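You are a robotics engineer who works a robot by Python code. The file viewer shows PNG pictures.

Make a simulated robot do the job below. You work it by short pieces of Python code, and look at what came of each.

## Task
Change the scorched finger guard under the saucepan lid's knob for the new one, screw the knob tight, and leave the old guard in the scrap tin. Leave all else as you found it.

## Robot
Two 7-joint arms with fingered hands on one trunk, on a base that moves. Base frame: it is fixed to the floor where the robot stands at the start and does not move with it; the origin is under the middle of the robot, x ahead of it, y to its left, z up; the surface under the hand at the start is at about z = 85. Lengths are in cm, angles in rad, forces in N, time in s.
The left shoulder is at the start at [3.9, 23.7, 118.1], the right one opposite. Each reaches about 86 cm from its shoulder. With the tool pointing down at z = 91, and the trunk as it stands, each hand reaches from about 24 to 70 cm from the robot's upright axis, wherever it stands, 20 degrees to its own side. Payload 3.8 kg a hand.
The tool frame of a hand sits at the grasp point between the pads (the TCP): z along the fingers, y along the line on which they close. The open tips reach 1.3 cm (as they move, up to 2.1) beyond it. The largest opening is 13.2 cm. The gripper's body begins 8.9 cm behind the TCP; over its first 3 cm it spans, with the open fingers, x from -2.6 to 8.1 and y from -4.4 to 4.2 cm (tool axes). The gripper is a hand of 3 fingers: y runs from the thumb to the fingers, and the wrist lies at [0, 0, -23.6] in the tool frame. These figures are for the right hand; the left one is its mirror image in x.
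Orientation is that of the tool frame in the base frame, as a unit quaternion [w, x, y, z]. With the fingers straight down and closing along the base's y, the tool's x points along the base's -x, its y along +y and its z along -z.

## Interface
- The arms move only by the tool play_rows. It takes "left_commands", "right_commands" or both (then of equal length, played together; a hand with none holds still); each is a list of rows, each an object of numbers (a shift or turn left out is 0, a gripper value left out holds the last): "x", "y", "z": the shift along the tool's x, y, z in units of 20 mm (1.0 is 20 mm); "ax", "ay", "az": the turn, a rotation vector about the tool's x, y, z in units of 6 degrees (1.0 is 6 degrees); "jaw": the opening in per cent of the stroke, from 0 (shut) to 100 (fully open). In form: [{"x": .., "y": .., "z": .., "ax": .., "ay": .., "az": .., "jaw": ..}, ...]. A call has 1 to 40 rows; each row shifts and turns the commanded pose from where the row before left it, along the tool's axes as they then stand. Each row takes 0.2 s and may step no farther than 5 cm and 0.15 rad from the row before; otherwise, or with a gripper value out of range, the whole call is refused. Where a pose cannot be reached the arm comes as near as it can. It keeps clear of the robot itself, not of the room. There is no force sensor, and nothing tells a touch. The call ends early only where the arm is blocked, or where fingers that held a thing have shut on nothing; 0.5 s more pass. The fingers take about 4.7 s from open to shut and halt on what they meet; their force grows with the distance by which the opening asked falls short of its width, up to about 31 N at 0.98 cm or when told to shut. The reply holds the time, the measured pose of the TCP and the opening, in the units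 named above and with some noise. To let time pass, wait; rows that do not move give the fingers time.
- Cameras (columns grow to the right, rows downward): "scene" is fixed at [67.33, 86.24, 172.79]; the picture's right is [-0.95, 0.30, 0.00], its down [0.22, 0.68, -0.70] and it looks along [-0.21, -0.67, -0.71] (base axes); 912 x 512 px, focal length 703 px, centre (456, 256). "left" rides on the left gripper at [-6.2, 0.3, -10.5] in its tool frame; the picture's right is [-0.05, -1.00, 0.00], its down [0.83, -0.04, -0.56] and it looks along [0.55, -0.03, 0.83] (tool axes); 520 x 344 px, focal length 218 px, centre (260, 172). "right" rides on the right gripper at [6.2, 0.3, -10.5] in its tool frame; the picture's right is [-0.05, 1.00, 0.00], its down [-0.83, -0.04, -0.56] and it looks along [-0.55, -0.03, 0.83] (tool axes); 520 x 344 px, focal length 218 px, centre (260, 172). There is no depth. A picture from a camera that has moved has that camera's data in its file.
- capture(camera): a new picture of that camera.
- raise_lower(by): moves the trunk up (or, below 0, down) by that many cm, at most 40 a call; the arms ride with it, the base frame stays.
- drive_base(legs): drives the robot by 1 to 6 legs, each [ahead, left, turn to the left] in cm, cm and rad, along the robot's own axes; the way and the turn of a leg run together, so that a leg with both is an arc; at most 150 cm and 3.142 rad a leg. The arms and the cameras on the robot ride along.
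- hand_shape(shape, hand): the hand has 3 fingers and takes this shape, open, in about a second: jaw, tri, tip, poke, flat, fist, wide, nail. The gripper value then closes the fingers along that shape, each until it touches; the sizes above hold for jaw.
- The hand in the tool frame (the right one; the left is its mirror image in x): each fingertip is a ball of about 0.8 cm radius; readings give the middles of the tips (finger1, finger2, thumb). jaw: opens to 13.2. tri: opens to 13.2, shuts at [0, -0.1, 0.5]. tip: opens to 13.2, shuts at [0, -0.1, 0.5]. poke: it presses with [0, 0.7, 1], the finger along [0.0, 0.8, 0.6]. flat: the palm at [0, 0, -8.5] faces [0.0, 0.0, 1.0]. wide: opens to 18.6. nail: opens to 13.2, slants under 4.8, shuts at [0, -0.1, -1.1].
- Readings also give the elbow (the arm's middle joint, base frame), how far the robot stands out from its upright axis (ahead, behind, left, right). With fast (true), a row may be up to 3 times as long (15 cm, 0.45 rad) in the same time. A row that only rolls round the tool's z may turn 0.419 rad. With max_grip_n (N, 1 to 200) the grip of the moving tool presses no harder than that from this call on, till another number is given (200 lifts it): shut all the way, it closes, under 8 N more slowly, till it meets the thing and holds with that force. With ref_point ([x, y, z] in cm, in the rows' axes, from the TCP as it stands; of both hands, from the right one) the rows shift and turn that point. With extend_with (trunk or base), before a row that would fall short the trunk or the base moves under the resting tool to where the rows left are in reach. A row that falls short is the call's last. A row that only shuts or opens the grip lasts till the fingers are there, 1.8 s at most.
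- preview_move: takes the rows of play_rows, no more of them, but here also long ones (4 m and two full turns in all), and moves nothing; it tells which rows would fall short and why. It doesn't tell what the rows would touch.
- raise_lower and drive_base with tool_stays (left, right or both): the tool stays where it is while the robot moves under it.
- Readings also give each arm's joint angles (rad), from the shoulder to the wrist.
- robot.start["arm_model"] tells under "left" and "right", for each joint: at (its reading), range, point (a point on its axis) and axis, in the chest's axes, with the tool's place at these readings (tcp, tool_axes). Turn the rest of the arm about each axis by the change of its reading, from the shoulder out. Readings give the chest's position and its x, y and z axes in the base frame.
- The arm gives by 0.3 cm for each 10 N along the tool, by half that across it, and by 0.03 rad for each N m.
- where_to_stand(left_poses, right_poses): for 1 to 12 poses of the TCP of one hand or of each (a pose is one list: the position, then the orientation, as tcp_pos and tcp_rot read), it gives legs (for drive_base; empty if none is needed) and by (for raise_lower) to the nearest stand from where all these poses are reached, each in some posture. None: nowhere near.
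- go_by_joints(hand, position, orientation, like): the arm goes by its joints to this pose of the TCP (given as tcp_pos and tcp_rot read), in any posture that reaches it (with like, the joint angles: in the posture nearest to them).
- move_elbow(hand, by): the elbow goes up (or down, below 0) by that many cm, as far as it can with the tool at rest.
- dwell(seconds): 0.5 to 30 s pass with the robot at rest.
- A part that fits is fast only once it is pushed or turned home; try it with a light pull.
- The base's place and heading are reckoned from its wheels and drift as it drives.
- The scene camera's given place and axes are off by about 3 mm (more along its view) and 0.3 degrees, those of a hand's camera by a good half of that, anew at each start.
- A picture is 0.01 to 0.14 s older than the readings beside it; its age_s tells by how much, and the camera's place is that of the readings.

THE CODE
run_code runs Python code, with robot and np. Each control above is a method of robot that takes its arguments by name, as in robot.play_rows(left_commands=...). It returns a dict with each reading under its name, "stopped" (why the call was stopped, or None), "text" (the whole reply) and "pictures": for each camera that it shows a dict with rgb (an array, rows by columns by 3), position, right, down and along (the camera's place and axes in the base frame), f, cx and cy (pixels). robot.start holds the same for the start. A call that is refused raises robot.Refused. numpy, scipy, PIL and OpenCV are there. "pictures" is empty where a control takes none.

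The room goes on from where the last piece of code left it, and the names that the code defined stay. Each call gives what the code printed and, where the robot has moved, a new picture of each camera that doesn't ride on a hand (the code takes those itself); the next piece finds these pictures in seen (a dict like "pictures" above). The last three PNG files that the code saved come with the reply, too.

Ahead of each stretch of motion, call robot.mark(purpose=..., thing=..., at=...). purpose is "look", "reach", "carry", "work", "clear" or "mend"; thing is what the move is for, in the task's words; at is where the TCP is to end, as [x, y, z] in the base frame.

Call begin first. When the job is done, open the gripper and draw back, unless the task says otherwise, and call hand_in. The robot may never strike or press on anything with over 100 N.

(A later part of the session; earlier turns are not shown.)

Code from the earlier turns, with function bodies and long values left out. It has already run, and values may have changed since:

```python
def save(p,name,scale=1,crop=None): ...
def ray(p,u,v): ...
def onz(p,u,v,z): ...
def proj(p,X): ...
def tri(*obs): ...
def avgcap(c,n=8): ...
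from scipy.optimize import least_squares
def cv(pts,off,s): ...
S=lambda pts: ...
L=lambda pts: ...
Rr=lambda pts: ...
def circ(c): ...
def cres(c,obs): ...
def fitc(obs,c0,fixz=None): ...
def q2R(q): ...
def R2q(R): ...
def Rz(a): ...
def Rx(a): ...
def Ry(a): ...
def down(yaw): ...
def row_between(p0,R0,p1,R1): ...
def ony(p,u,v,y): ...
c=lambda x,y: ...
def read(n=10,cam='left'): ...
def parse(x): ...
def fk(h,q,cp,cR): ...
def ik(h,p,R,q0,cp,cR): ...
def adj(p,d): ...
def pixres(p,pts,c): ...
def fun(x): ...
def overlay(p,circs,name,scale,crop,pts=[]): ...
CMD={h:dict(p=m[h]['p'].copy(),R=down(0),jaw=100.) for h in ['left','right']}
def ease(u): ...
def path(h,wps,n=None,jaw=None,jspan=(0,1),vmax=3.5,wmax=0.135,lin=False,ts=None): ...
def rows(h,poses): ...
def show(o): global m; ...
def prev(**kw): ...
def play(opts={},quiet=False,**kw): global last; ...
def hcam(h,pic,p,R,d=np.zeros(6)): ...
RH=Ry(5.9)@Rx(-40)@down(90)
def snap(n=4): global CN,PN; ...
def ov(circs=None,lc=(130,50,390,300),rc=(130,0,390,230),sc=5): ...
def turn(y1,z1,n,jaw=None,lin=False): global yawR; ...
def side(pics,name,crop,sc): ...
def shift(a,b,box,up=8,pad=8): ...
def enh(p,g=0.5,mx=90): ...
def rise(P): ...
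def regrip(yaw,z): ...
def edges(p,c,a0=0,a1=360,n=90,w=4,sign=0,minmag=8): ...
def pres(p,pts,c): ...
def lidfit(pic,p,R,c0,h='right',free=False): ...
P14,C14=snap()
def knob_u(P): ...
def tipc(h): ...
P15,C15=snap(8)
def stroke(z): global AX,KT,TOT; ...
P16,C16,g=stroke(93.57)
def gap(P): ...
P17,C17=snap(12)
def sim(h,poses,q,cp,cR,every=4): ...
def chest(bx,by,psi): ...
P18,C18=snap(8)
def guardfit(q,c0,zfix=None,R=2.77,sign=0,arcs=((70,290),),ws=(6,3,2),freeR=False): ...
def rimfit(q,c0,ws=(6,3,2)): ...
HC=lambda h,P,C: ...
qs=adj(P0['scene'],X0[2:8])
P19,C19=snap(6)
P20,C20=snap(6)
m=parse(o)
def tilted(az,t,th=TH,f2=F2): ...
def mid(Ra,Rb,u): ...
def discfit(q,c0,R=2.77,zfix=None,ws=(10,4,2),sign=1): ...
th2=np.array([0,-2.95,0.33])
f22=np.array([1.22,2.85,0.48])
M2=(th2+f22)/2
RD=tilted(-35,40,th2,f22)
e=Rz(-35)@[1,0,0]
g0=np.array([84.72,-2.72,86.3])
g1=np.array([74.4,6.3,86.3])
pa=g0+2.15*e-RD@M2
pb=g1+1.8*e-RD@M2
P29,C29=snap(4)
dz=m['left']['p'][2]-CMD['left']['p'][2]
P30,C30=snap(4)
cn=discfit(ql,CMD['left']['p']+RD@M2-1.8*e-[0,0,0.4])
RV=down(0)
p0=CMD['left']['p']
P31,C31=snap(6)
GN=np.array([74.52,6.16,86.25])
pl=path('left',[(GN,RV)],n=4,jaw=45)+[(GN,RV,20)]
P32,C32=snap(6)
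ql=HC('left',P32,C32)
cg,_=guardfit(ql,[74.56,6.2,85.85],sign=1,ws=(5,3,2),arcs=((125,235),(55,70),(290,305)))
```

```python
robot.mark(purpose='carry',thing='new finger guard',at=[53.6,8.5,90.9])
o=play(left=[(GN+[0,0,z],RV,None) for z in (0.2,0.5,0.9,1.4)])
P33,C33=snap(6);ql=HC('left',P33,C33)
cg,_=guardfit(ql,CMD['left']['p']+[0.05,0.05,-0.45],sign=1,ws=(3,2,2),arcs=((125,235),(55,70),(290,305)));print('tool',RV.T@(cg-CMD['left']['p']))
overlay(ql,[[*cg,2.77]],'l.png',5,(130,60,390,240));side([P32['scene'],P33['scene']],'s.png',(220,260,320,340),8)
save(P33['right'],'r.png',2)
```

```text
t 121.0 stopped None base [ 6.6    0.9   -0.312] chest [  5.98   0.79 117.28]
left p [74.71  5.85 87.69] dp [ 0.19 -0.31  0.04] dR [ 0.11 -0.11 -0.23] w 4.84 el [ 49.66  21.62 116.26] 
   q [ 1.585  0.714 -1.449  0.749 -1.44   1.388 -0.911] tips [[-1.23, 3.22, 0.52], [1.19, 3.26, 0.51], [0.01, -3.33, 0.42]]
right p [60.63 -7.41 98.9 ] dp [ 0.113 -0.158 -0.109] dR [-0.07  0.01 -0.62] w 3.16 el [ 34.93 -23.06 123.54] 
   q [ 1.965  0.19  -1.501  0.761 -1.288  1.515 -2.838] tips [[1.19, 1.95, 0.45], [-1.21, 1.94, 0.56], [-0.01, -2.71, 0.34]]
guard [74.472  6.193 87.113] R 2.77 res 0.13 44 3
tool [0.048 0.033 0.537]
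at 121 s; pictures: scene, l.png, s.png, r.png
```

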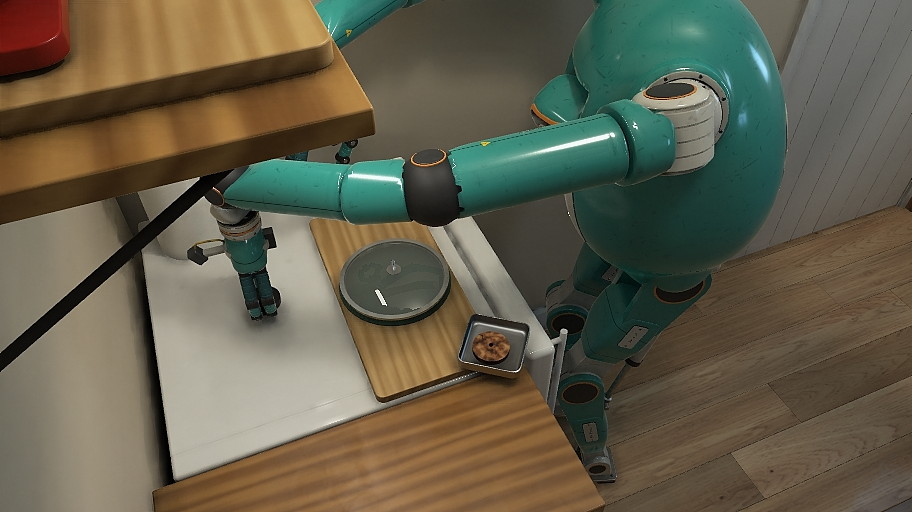

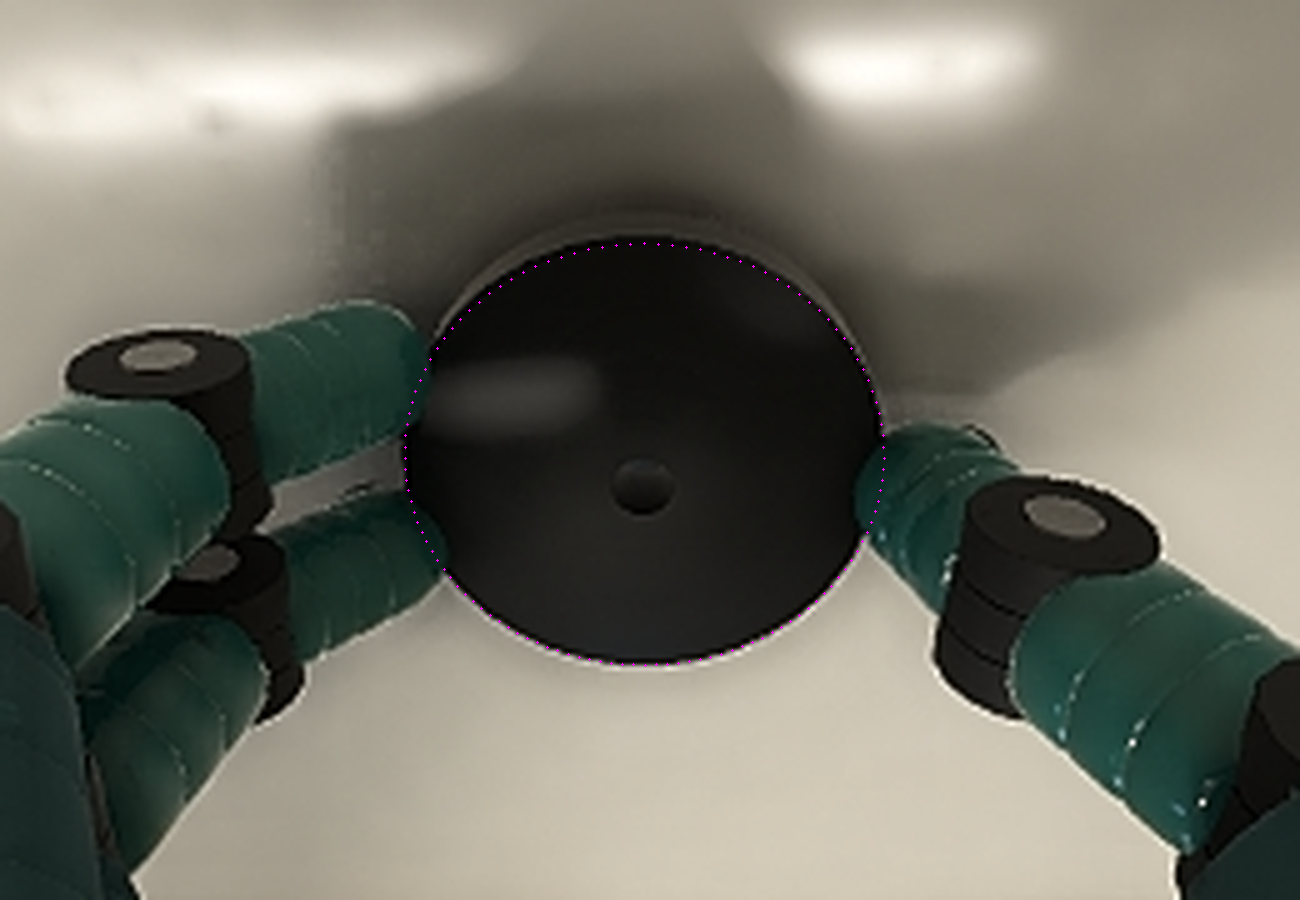

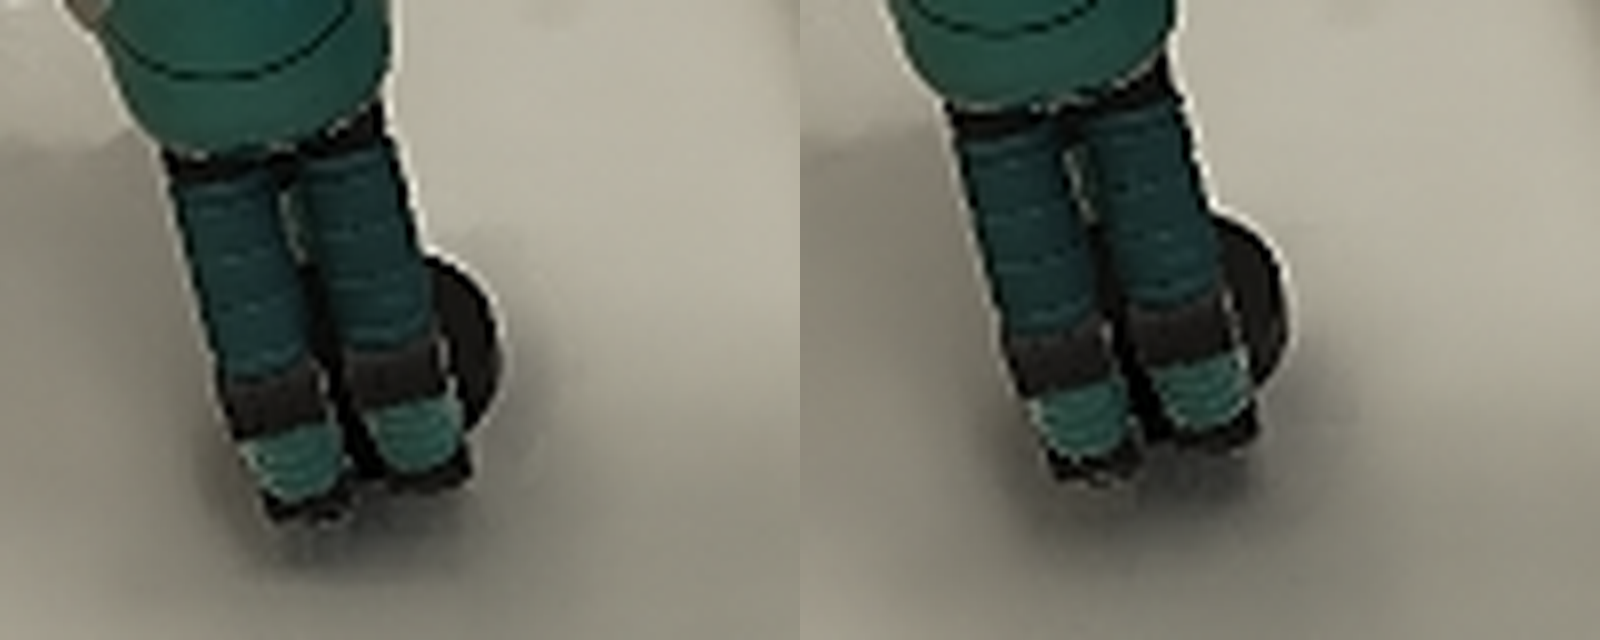

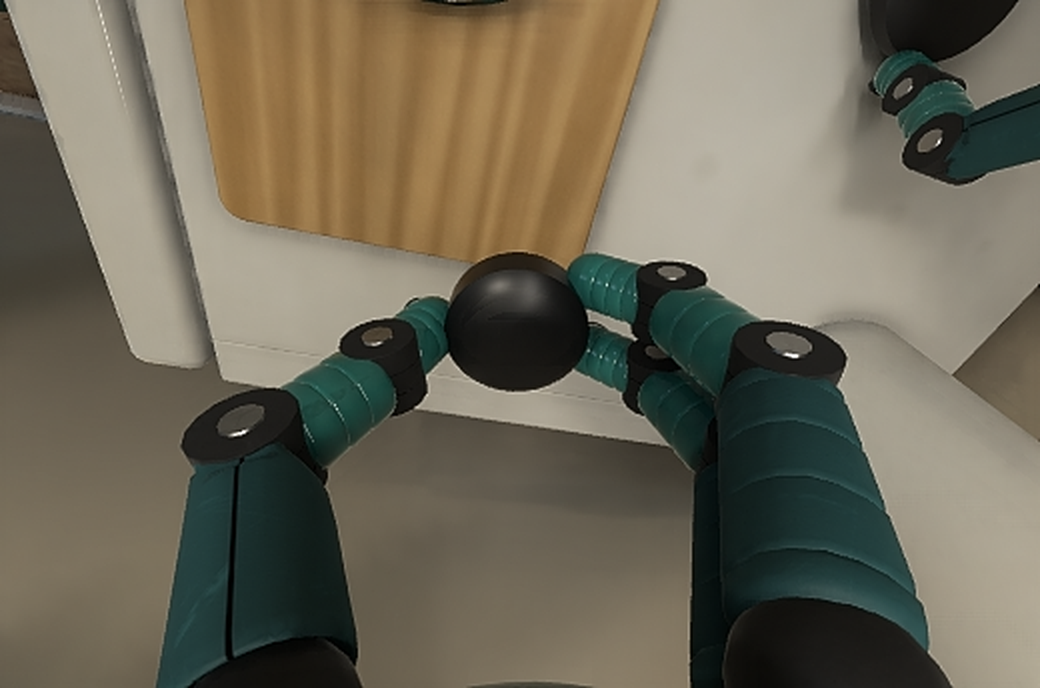

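```python
SP=np.array([53.45,8.6,93.3])
pl=path('left',[([72.0,7.5,91.2],down(12)),([63,9.8,94.2],down(55)),(SP+[0.3,0,0.9],down(89)),(SP,down(90))],n=19,ts=[0.2,0.55,0.88,1]);prev(left=pl)
print(max(np.linalg.norm([r['ax'],r['ay'],r['az']]) for r in rows('left',pl))*np.pi/30)
sim('left',pl,m['left']['q'],m['cp'],m['cR'])
o=play(left=pl)
P34,C34=snap(8);ql=HC('left',P34,C34)
cr=rimfit(ql,SP,ws=(8,4,2,2));print('rim tool',down(90).T@(cr-SP))
for P,C in [(P18,C18),(P19,C19),(P20,C20)]:
    c_=rimfit(HC('left',P,C),[53.58,8.4]);print('  ref rim tool',down(90).T@(c_-C['left']['p']))
overlay(ql,[[*cr,8.99]],'l.png',4,(110,0,410,240));side([P18['scene'],P33['scene'],P34['scene']],'s.png',(365,235,425,295),10)
```

```text
every row is in reach
left fingertips at the last pose, as now bent (base frame): [[50.3, 9.6, 92.8], [50.4, 7.2, 92.8], [56.9, 8.4, 92.9]]
0.14943243473847284
left end q [ 1.665  1.252 -1.501  2.005 -1.483  1.328  1.406] elbow [ 45.788  36.675 123.838] min [ 45.703  22.662 116.784] max [ 49.775  36.711 124.199]
t 125.1 stopped None base [ 6.6    0.9   -0.312] chest [  6.16   0.91 117.09]
left p [53.7   8.42 93.36] dp [ 0.25 -0.18  0.06] dR [-0.08 -0.08 -0.16] w 4.83 el [ 46.    36.46 124.18] 
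   q [ 1.702  1.248 -1.538  2.    -1.471  1.309  1.403] tips [[-1.23, 3.22, 0.52], [1.19, 3.26, 0.51], [0.01, -3.33, 0.42]]
right p [60.61 -7.4  98.88] dp [ 0.093 -0.148 -0.129] dR [-0.16  0.07 -0.63] w 3.16 el [ 35.29 -23.25 123.23] 
   q [ 1.97   0.194 -1.499  0.768 -1.288  1.517 -2.834] tips [[1.19, 1.95, 0.45], [-1.21, 1.94, 0.56], [-0.01, -2.71, 0.34]]
rim [53.335  8.565 87.805] 0.12
rim tool [0.035 0.115 5.495]
rim [53.6    8.374 87.789] 0.11
  ref rim tool [ 0.076 -0.05   6.211]
rim [53.59   8.395 87.77 ] 0.13
  ref rim tool [ 0.005 -0.01   3.01 ]
rim [53.689  8.386 87.729] 0.2
  ref rim tool [ 0.014 -0.069  5.851]
at 125 s; pictures: scene, l.png, s.png
```

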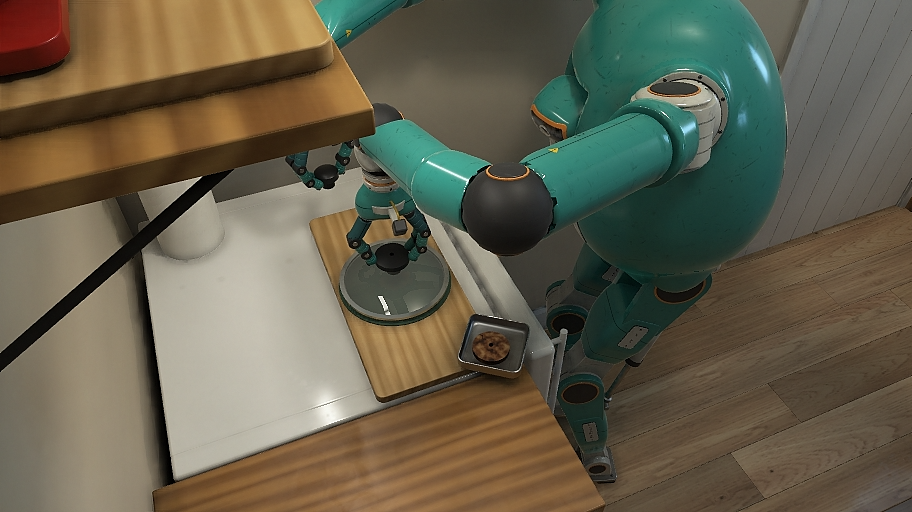

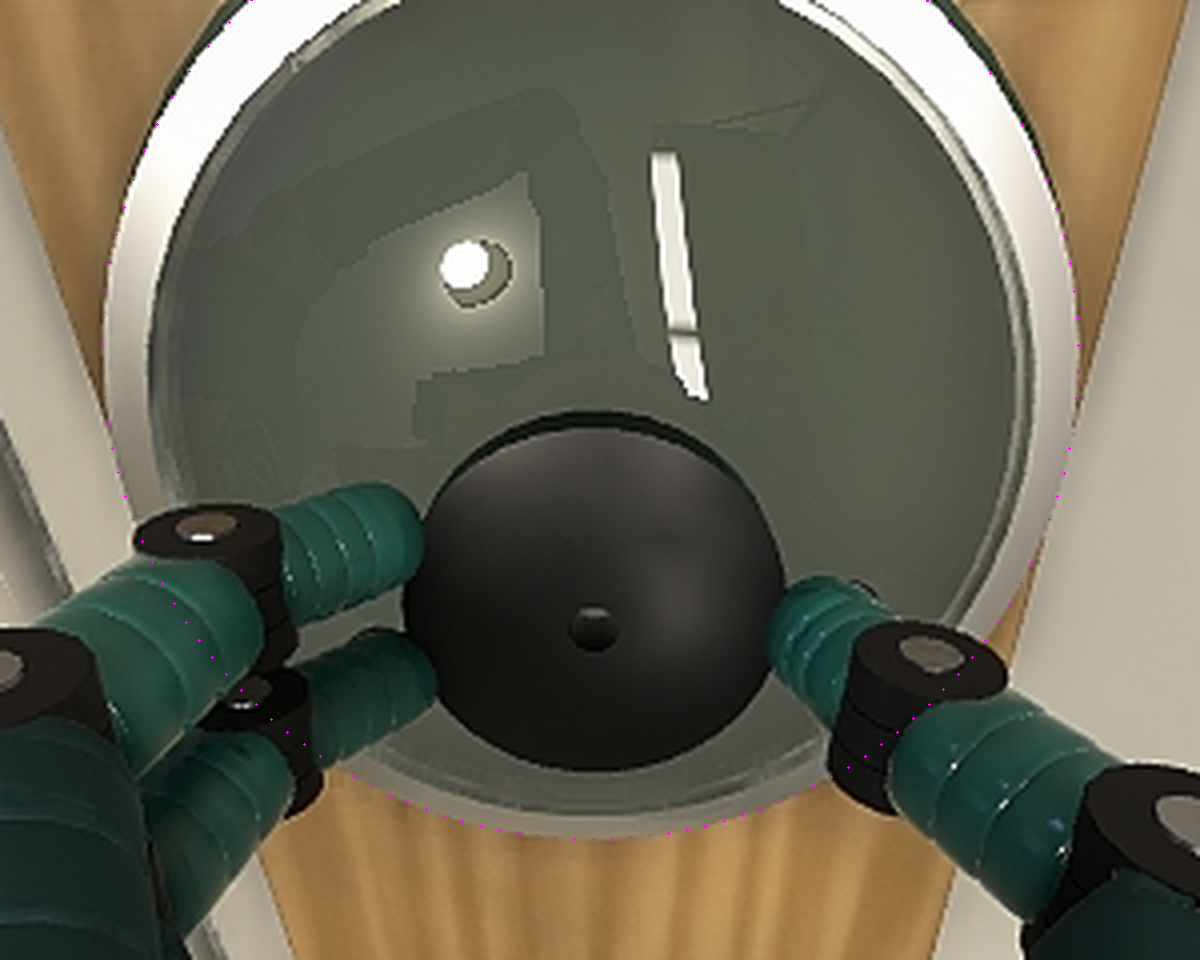

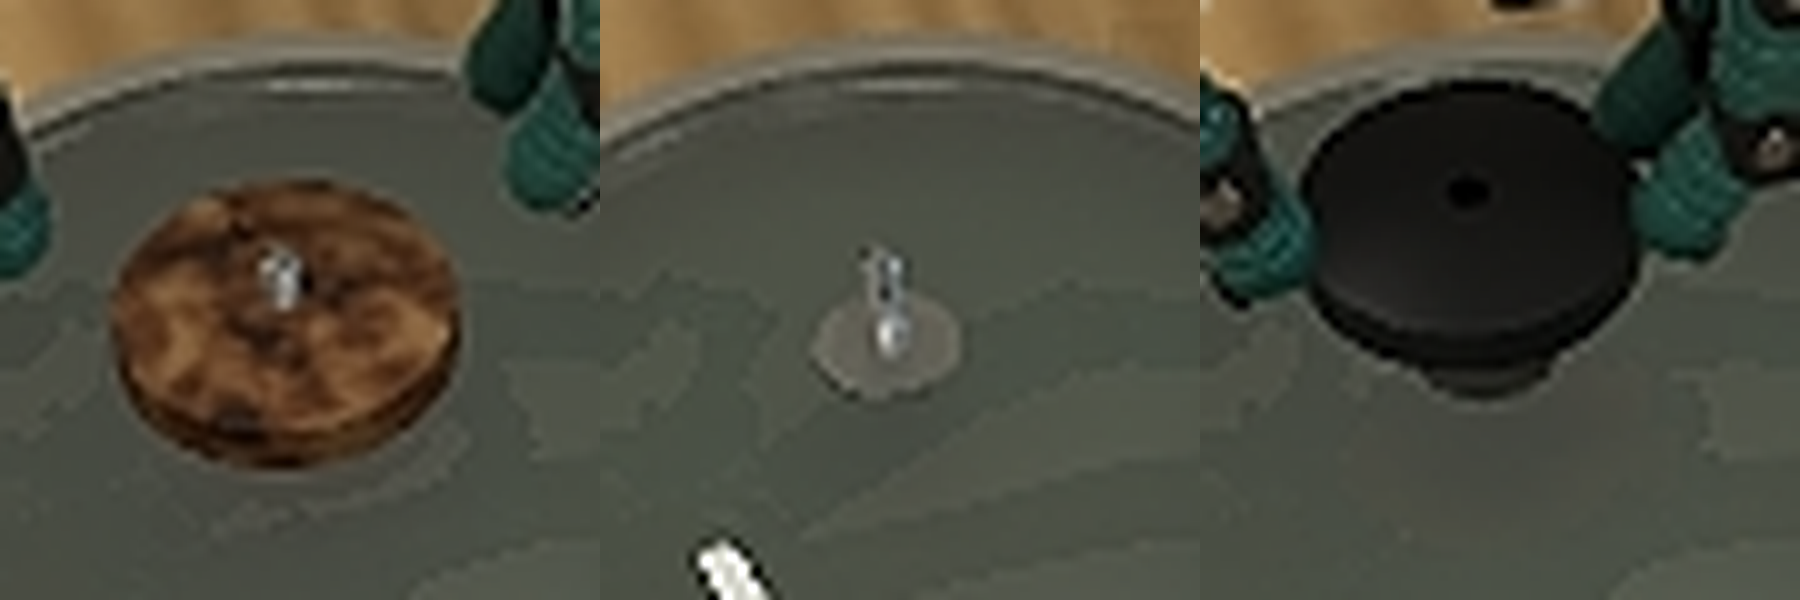

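```python
R9=down(90)
for nm,P,C in [('old',P20,C20),('new',P34,C34)]:
    q=HC('left',P,C);p=C['left']['p']
    cg,_=guardfit(q,p+[-0.05,0.05,-0.42],sign=0,ws=(3,2,2),arcs=((125,235),(55,70),(290,305)));print(nm,'tool',R9.T@(cg-p))
    az=90
    e=np.vstack([edges(q,[*cg,2.77],az+a,az+b,int((b-a)/3),2,0,6).reshape(-1,2) for a,b in ((-40,40),(125,235),(55,70),(290,305))])
    r_=least_squares(lambda x:pres(q,e,[*x,2.77]),cg,loss='cauchy',f_scale=0.3);print('  top only',R9.T@(r_.x-p))
    h=np.r_[cg[:2],cg[2]+0.33]
    for w in (3,2):
        e=edges(q,[*h,0.35],0,360,36,w,0,3);r2=least_squares(lambda x:pres(q,e,[x[0],x[1],h[2],x[2]]),[h[0],h[1],0.35],loss='cauchy',f_scale=0.3);h[:2]=r2.x[:2]
    print('  hole',R9.T@(h-p),r2.x[2],proj(q,h))
side([enh(P20['left'],0.8,160),enh(P34['left'],0.8,160)],'l.png',(200,95,320,200),7)
print('scene hole',proj(qs,[[53.59,8.4,z] for z in (91.5,93.15,93.6)]))
side([P18['scene'],P20['scene'],P34['scene']],'s.png',(380,240,410,275),18)
```

```text
guard [53.561  8.454 93.237] R 2.77 res 0.1 44 28
old tool [-0.054  0.059  0.343]
  top only [0.017 0.058 0.422]
  hole [-0.021  0.06   0.013] 0.33867714499812646 [258.52  159.546]
guard [53.391  8.671 92.907] R 2.77 res 0.2 43 30
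new tool [-0.071  0.059  0.393]
  top only [-0.093  0.058  0.365]
  hole [-0.116  0.065  0.063] 0.3543193085584254 [258.515 157.623]
scene hole [[392.534 261.149]
 [391.833 253.941]
 [391.64  251.948]]
at 125 s; pictures: l.png, s.png
```

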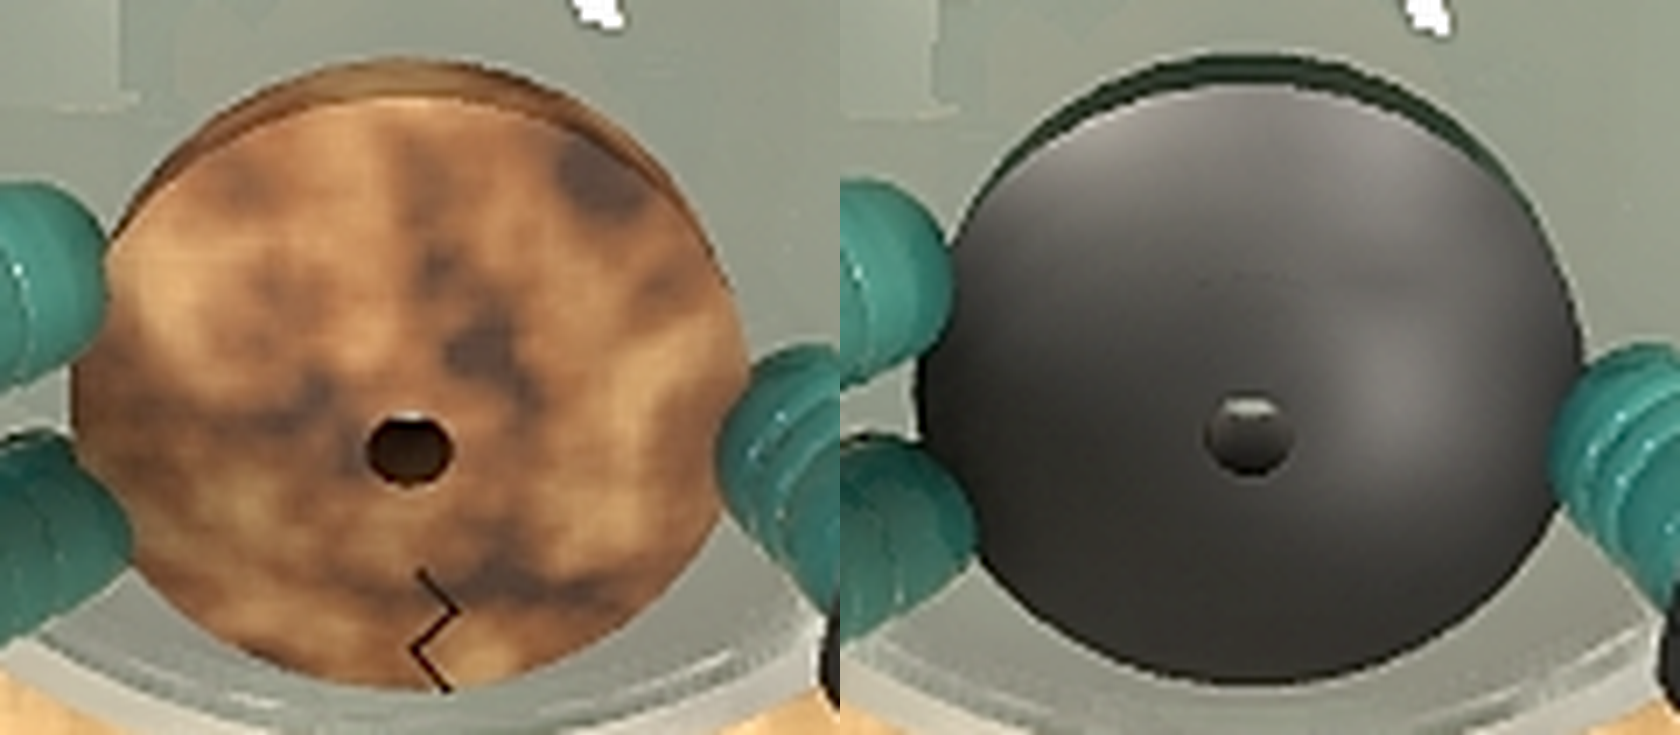

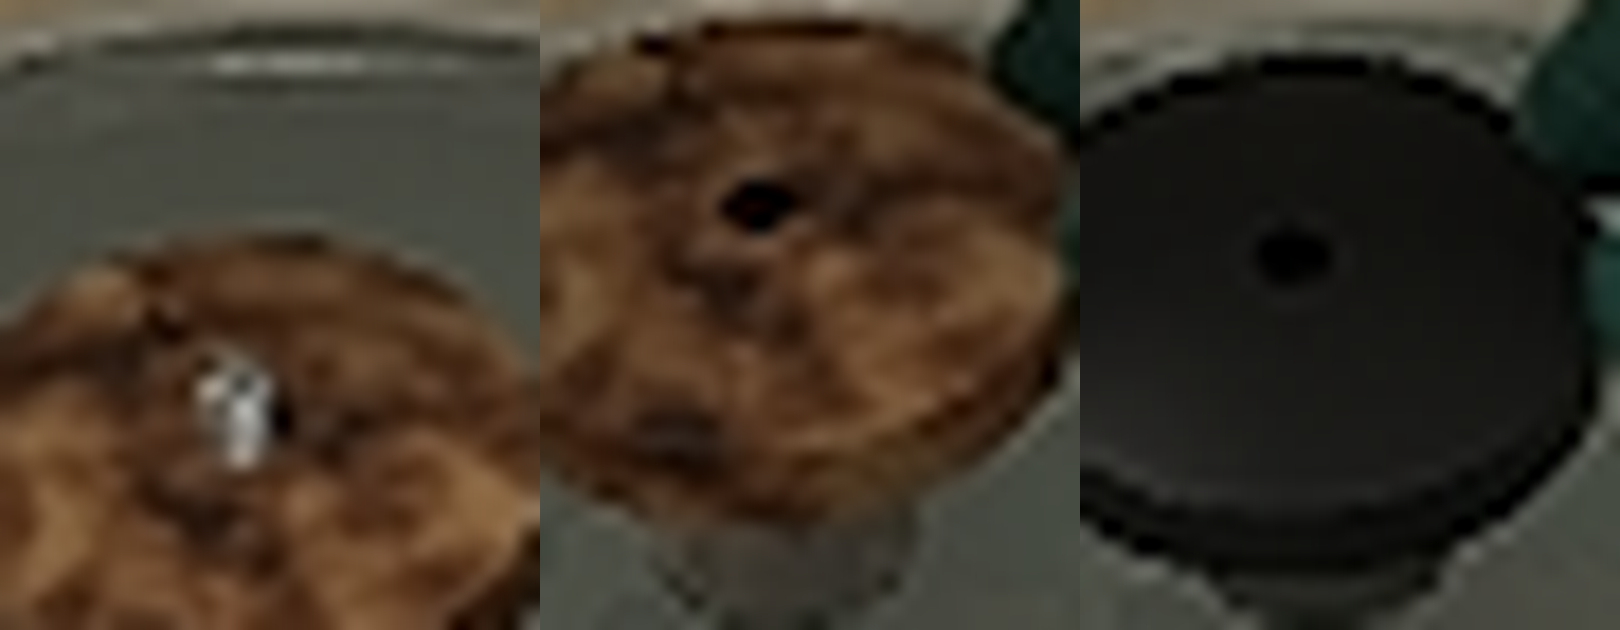

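```python
SP2=SP+[-0.065,-0.045,0]
o=play(left=[(np.r_[SP2[:2],z],R9,None) for z in (93.0,92.75,92.5,92.25,92.0,91.75)])
P35,C35=snap(6);ql=HC('left',P35,C35);p=CMD['left']['p']
cr=rimfit(ql,SP);print('rim tool',R9.T@(cr-p))
cg,_=guardfit(ql,p+[-0.05,0.05,-0.42],sign=0,ws=(3,2,2),arcs=((125,235),(55,70),(290,305)));print('tool',R9.T@(cg-p))
side([enh(P34['left'],0.8,200),enh(P35['left'],0.8,200)],'l.png',(200,95,320,200),7)
```

```text
t 126.8 stopped None base [ 6.61   0.9   -0.312] chest [  6.17   0.9  117.09]
left p [53.67  8.39 91.76] dp [ 0.285 -0.165  0.01 ] dR [-0.08 -0.08 -0.16] w 4.83 el [ 46.14  36.23 123.59] 
   q [ 1.674  1.236 -1.55   2.    -1.503  1.285  1.414] tips [[-1.23, 3.22, 0.52], [1.19, 3.26, 0.51], [0.01, -3.33, 0.42]]
right p [60.62 -7.4  98.88] dp [ 0.103 -0.148 -0.129] dR [-0.16  0.07 -0.63] w 3.16 el [ 35.29 -23.25 123.23] 
   q [ 1.97   0.194 -1.499  0.768 -1.288  1.517 -2.834] tips [[1.19, 1.95, 0.45], [-1.21, 1.94, 0.56], [-0.01, -2.71, 0.34]]
rim [53.336  8.49  87.79 ] 0.19
rim tool [0.065 0.049 3.96 ]
guard [53.327  8.627 91.359] R 2.77 res 0.2 43 30
tool [-0.072  0.058  0.391]
at 127 s; pictures: scene, l.png
```

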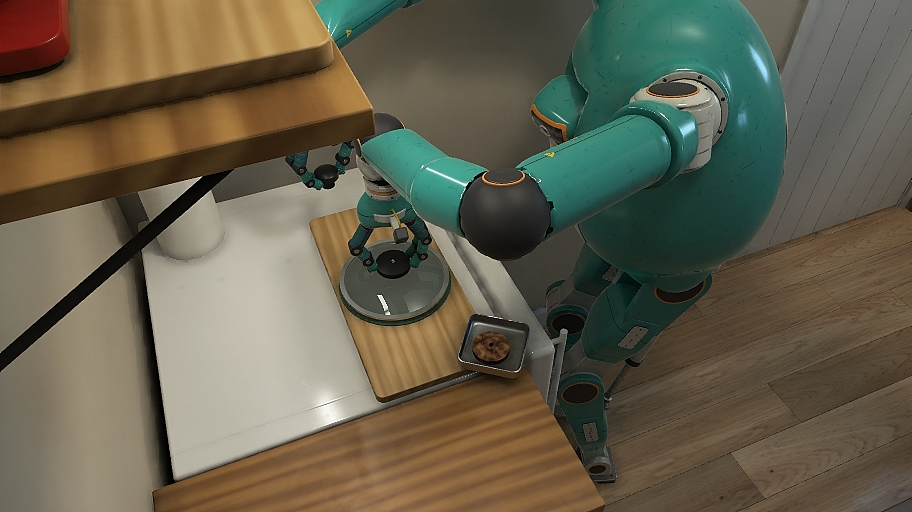

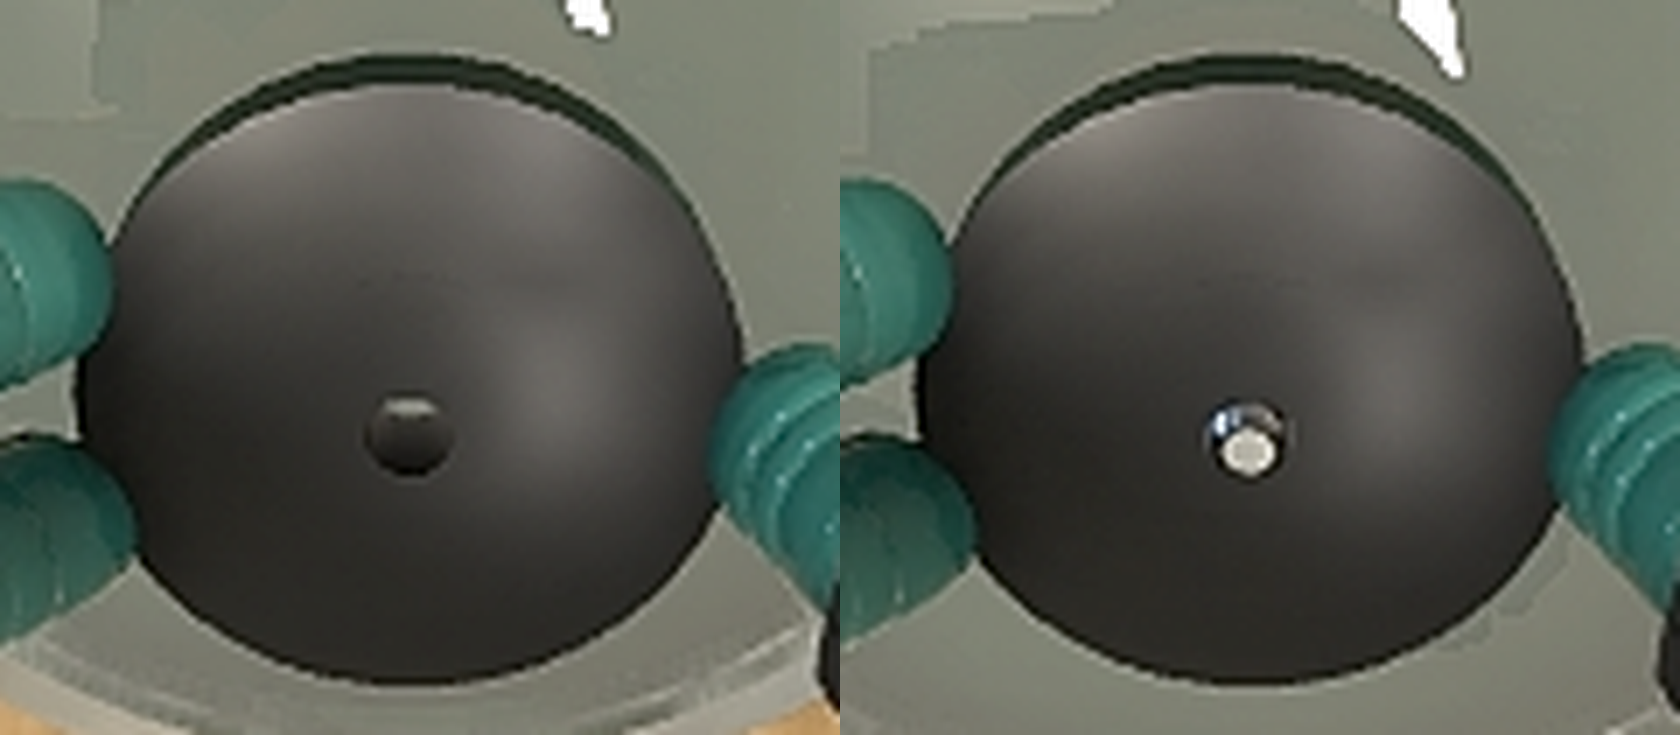

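```python
SP3=SP2+[0,-0.03,0]
pl=[(np.r_[SP3[:2],z],R9,None) for z in (91.4,91.1,90.88)]+[(np.r_[SP3[:2],90.88],R9,47)]
o=play(left=pl)
P36,C36=snap(6);ql=HC('left',P36,C36);p=CMD['left']['p']
cr=rimfit(ql,SP)
cg,_=guardfit(ql,p+[-0.05,0.05,-0.42],sign=0,ws=(4,2,2));print('guard above rim',cg-cr,'(old: 2.70)')
side([enh(P19['left'],0.8,200),enh(P36['left'],0.8,200)],'l.png',(200,95,320,200),7)
LC=np.array([53.34,8.52]);RC=np.array([53.5,8.5]);KT=np.array([-0.08,-0.17,0])
for yaw in (305,312,318): print(yaw,ik('right',np.r_[RC,94.8]-down(yaw)@KT,down(yaw),m['right']['q'],m['cp'],m['cR']))
```

```text
t 128.4 stopped None base [ 6.6    0.9   -0.312] chest [  6.17   0.9  117.09]
left p [53.61  8.47 90.94] dp [ 0.225 -0.055  0.06 ] dR [-0.08 -0.08 -0.16] w 6.13 el [ 46.4   36.07 123.  ] 
   q [ 1.658  1.227 -1.555  1.997 -1.522  1.271  1.421] tips [[-1.17, 3.92, 0.44], [1.15, 3.82, 0.49], [0.03, -3.98, 0.45]]
right p [60.62 -7.4  98.88] dp [ 0.103 -0.148 -0.129] dR [-0.16  0.07 -0.63] w 3.16 el [ 35.29 -23.25 123.23] 
   q [ 1.97   0.194 -1.499  0.768 -1.288  1.517 -2.834] tips [[1.19, 1.95, 0.45], [-1.21, 1.94, 0.56], [-0.01, -2.71, 0.34]]
rim [53.394  8.531 87.84 ] 0.2
guard [53.364  8.627 90.498] R 2.77 res 0.1 73 30
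guard above rim [-0.03   0.096  2.658] (old: 2.70)
305 (array([ 2.01 , -0.094, -1.482,  0.788, -1.307,  1.446, -2.802]), np.float64(0.0), array([ 34.048, -13.782, 121.374]))
312 (array([ 2.007, -0.094, -1.477,  0.79 , -1.313,  1.449, -2.923]), np.float64(0.0), array([ 34.059, -13.806, 121.316]))
318 (array([ 1.902, -0.109, -1.264,  0.803, -1.564,  1.557, -3.002]), np.float64(0.1), array([ 34.288, -14.331, 118.765]))
at 128 s; pictures: scene, l.png
```

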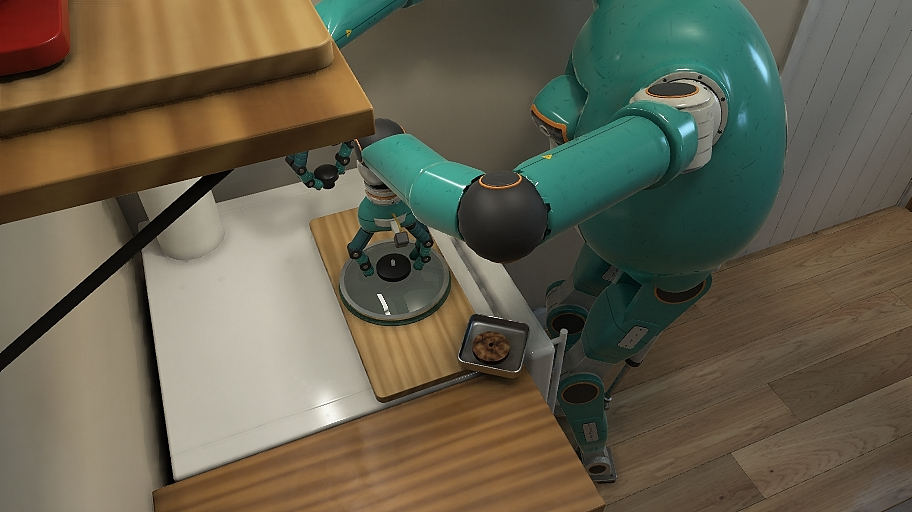

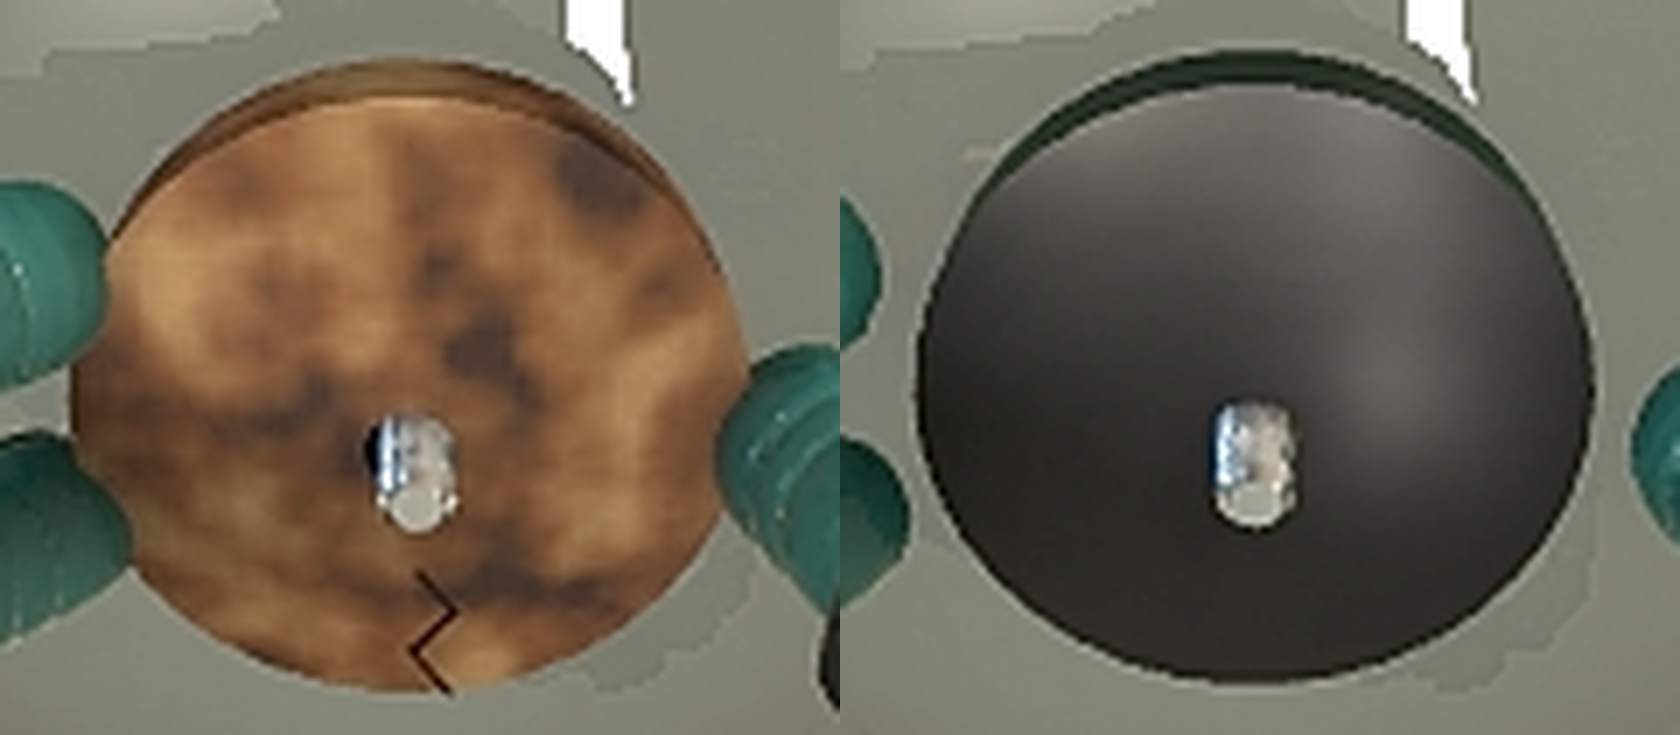

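```python
LC=np.array([53.37,8.55])
HP=np.array([LC[0]+0.58,LC[1]+6.05,89.47])
p0=CMD['left']['p']
pl=path('left',[(p0+[0,0.2,1.6],R9),([53.7,12.5,92.3],Ry(4)@Rx(-26)@down(90)),(HP+[0,0.1,1.0],RH)],n=14,ts=[0.17,0.62,1],jaw=53,jspan=(0,0.4))
pl+=[(HP+[0,0,z],RH,None) for z in (0.6,0.35,0.15,0,0,0,0)]
yawR=309.;RK=down(yawR);KP=np.r_[RC,94.8]-RK@KT
pr=[(CMD['right']['p'],CMD['right']['R'],None)]*7+path('right',[([57.5,1.2,98.7],down(300)),(KP+[0.1,-0.2,1.8],RK),(KP,RK)],n=14,ts=[0.4,0.8,1])
prev(left=pl,right=pr)
robot.mark(purpose='carry',thing="saucepan lid's knob",at=[float(KP[0]),float(KP[1]),93.6])
o=play(left=pl,right=pr)
P37,C37=snap(8)
c_,k_=lidfit(P37['right'],KP,RK,[*RC,1.55]);print(knob_u(P37),knob_u(P17))
side([enh(P17['left'],0.8,150),enh(P37['left'],0.8,150)],'l.png',(200,155,300,255),8);save(P37['right'],'r.png',2)
```

```text
every row is in reach
left fingertips at the last pose, as now bent (base frame): [[50.2, 15.0, 88.7], [50.4, 13.2, 90.3], [58.1, 14.1, 88.8]]
right fingertips at the last pose, as now bent (base frame): [[54.7, 10.7, 94.2], [56.2, 8.9, 94.2], [51.7, 6.9, 94.4]]
t 133.5 stopped None base [ 6.6    0.9   -0.312] chest [  6.13   0.9  117.09]
left p [54.34 14.42 89.74] dp [ 0.39 -0.18  0.27] dR [-0.27 -0.32 -0.29] w 7.0 el [ 37.    47.93 121.24] 
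   q [ 1.166  1.641 -1.372  1.911 -0.775  0.737  0.393] tips [[-1.19, 4.32, 0.55], [1.25, 4.38, 0.48], [0.04, -4.39, 0.42]]
right p [53.87  8.55 94.69] dp [ 0.288 -0.119 -0.11 ] dR [ 0.05  0.1  -0.29] w 3.17 el [ 33.95 -13.43 121.17] 
   q [ 2.002 -0.101 -1.473  0.768 -1.318  1.452 -2.88 ] tips [[1.19, 1.95, 0.45], [-1.21, 1.94, 0.56], [-0.01, -2.71, 0.34]]
rim [53.106  8.738 87.604] 0.42 knob [53.68   8.178] 0.04 | tool frame: rim [ 0.353 -0.326  7.196] knob [-0.443 -0.233  0.486]
(array([-5.25 ,  5.375]), 0.858) (array([-5.25 ,  4.875]), 0.909)
at 134 s; pictures: scene, l.png, r.png
```

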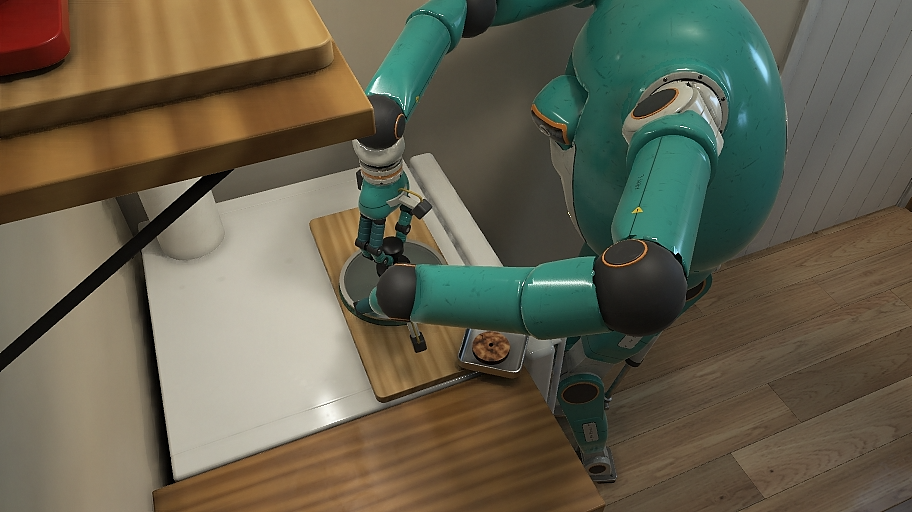

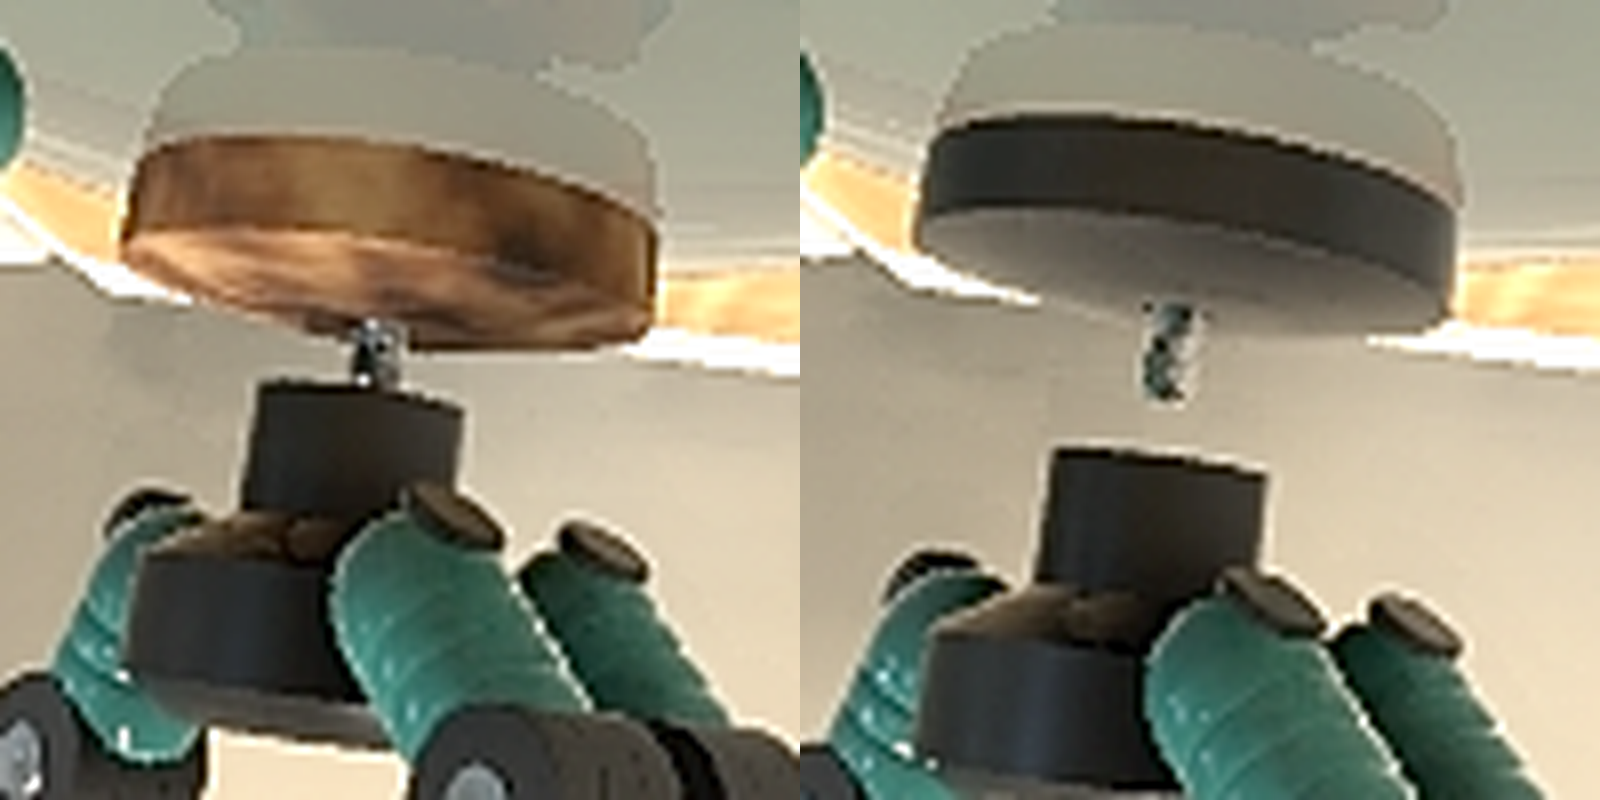

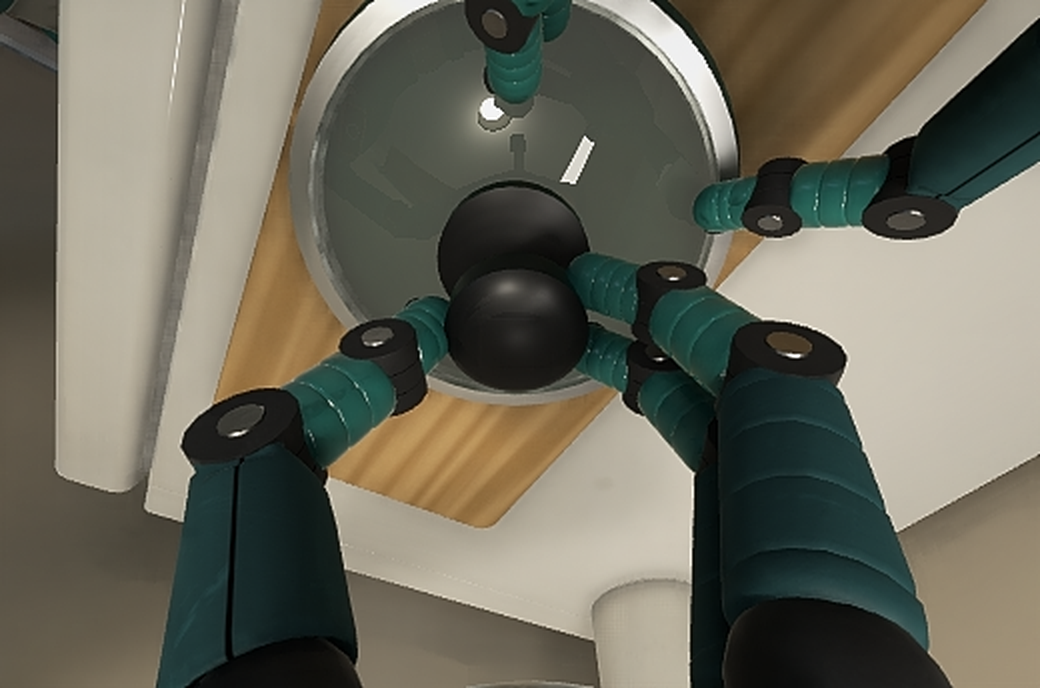

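```python
def kfit(P,C,gapv,name=None):
    q=HC('right',P,C);p,R=C['right']['p'],C['right']['R']
    # knob top edge in the hand
    k=p+R@[-0.1,-0.1,-0.35];az=np.degrees(np.arctan2(*(q['position']-p)[1::-1]))
    for w in (6,3,2):
        e=np.vstack([edges(q,[*k,1.965],az+a,az+b,int((b-a)/3),w,0,4).reshape(-1,2) for a,b in ((-45,45),(130,230))])
        r_=least_squares(lambda x:pres(q,e,[x[0],x[1],k[2],1.965]),k[:2],loss='cauchy',f_scale=0.3);k[:2]=r_.x
    g=np.r_[k[:2],k[2]-3.15-gapv]
    for w in (6,3,2):
        e=edges(q,[g[0],g[1],g[2]-0.78,2.77],az-45,az+45,30,w,1,6);e2=np.vstack([edges(q,[*g,2.77],az+a,az+b,10,w,0,6).reshape(-1,2) for a,b in ((60,85),(-85,-60))])
        r2=least_squares(lambda x:np.r_[pres(q,e,[x[0],x[1],g[2]-0.78,2.77]),pres(q,e2,[x[0],x[1],g[2],2.77])],g[:2],loss='cauchy',f_scale=0.3);g[:2]=r2.x
    c=np.r_[g[:2],g[2]-2.6]
    for w in (3,2,2):
        e=edges(q,[*c,8.99],az+50,az+310,160,w,0,12);r3=least_squares(lambda x:pres(q,e,[*x,8.99]),c,loss='cauchy',f_scale=0.3);c=r3.x
    print('knob',R.T@(k-p),'guard',R.T@(g-p),'rim',R.T@(c-p),np.median(np.abs(r3.fun)).round(2),'| world guard-knob',(g-k)[:2],'rim-knob',(c-k)[:2])
    if name: overlay(q,[[*k,1.965],[*g,2.77],[*c,8.99]],name,5,(130,0,390,230))
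kfit(P14,C14,0.23);kfit(P15,C15,0.31);kfit(P16,C16,0.38,'l.png');kfit(P17,C17,0.74);kfit(P37,C37,1.55,'r.png')
```

```text
knob [ 0.029  0.111 -0.35 ] guard [0.115 0.102 3.03 ] rim [0.113 0.158 5.569] 0.1 | world guard-knob [-0.08   0.032] rim-knob [-0.052  0.081]
knob [-0.079  0.124 -0.35 ] guard [0.067 0.078 3.11 ] rim [-0.047  0.057  5.635] 0.18 | world guard-knob [-0.132  0.078] rim-knob [-0.071 -0.022]
knob [-0.26  -0.028 -0.35 ] guard [-0.08  -0.041  3.18 ] rim [-0.165 -0.02   5.723] 0.12 | world guard-knob [-0.13   0.125] rim-knob [-0.057  0.076]
knob [-0.111 -0.108 -0.35 ] guard [-0.081 -0.065  3.54 ] rim [-0.1   -0.05   6.076] 0.19 | world guard-knob [0.012 0.051] rim-knob [0.036 0.047]
knob [-0.133 -0.101 -0.35 ] guard [-0.047 -0.258  4.35 ] rim [-0.121 -0.25   6.85 ] 0.19 | world guard-knob [-0.176 -0.032] rim-knob [-0.124 -0.084]
at 134 s; pictures: l.png, r.png
```

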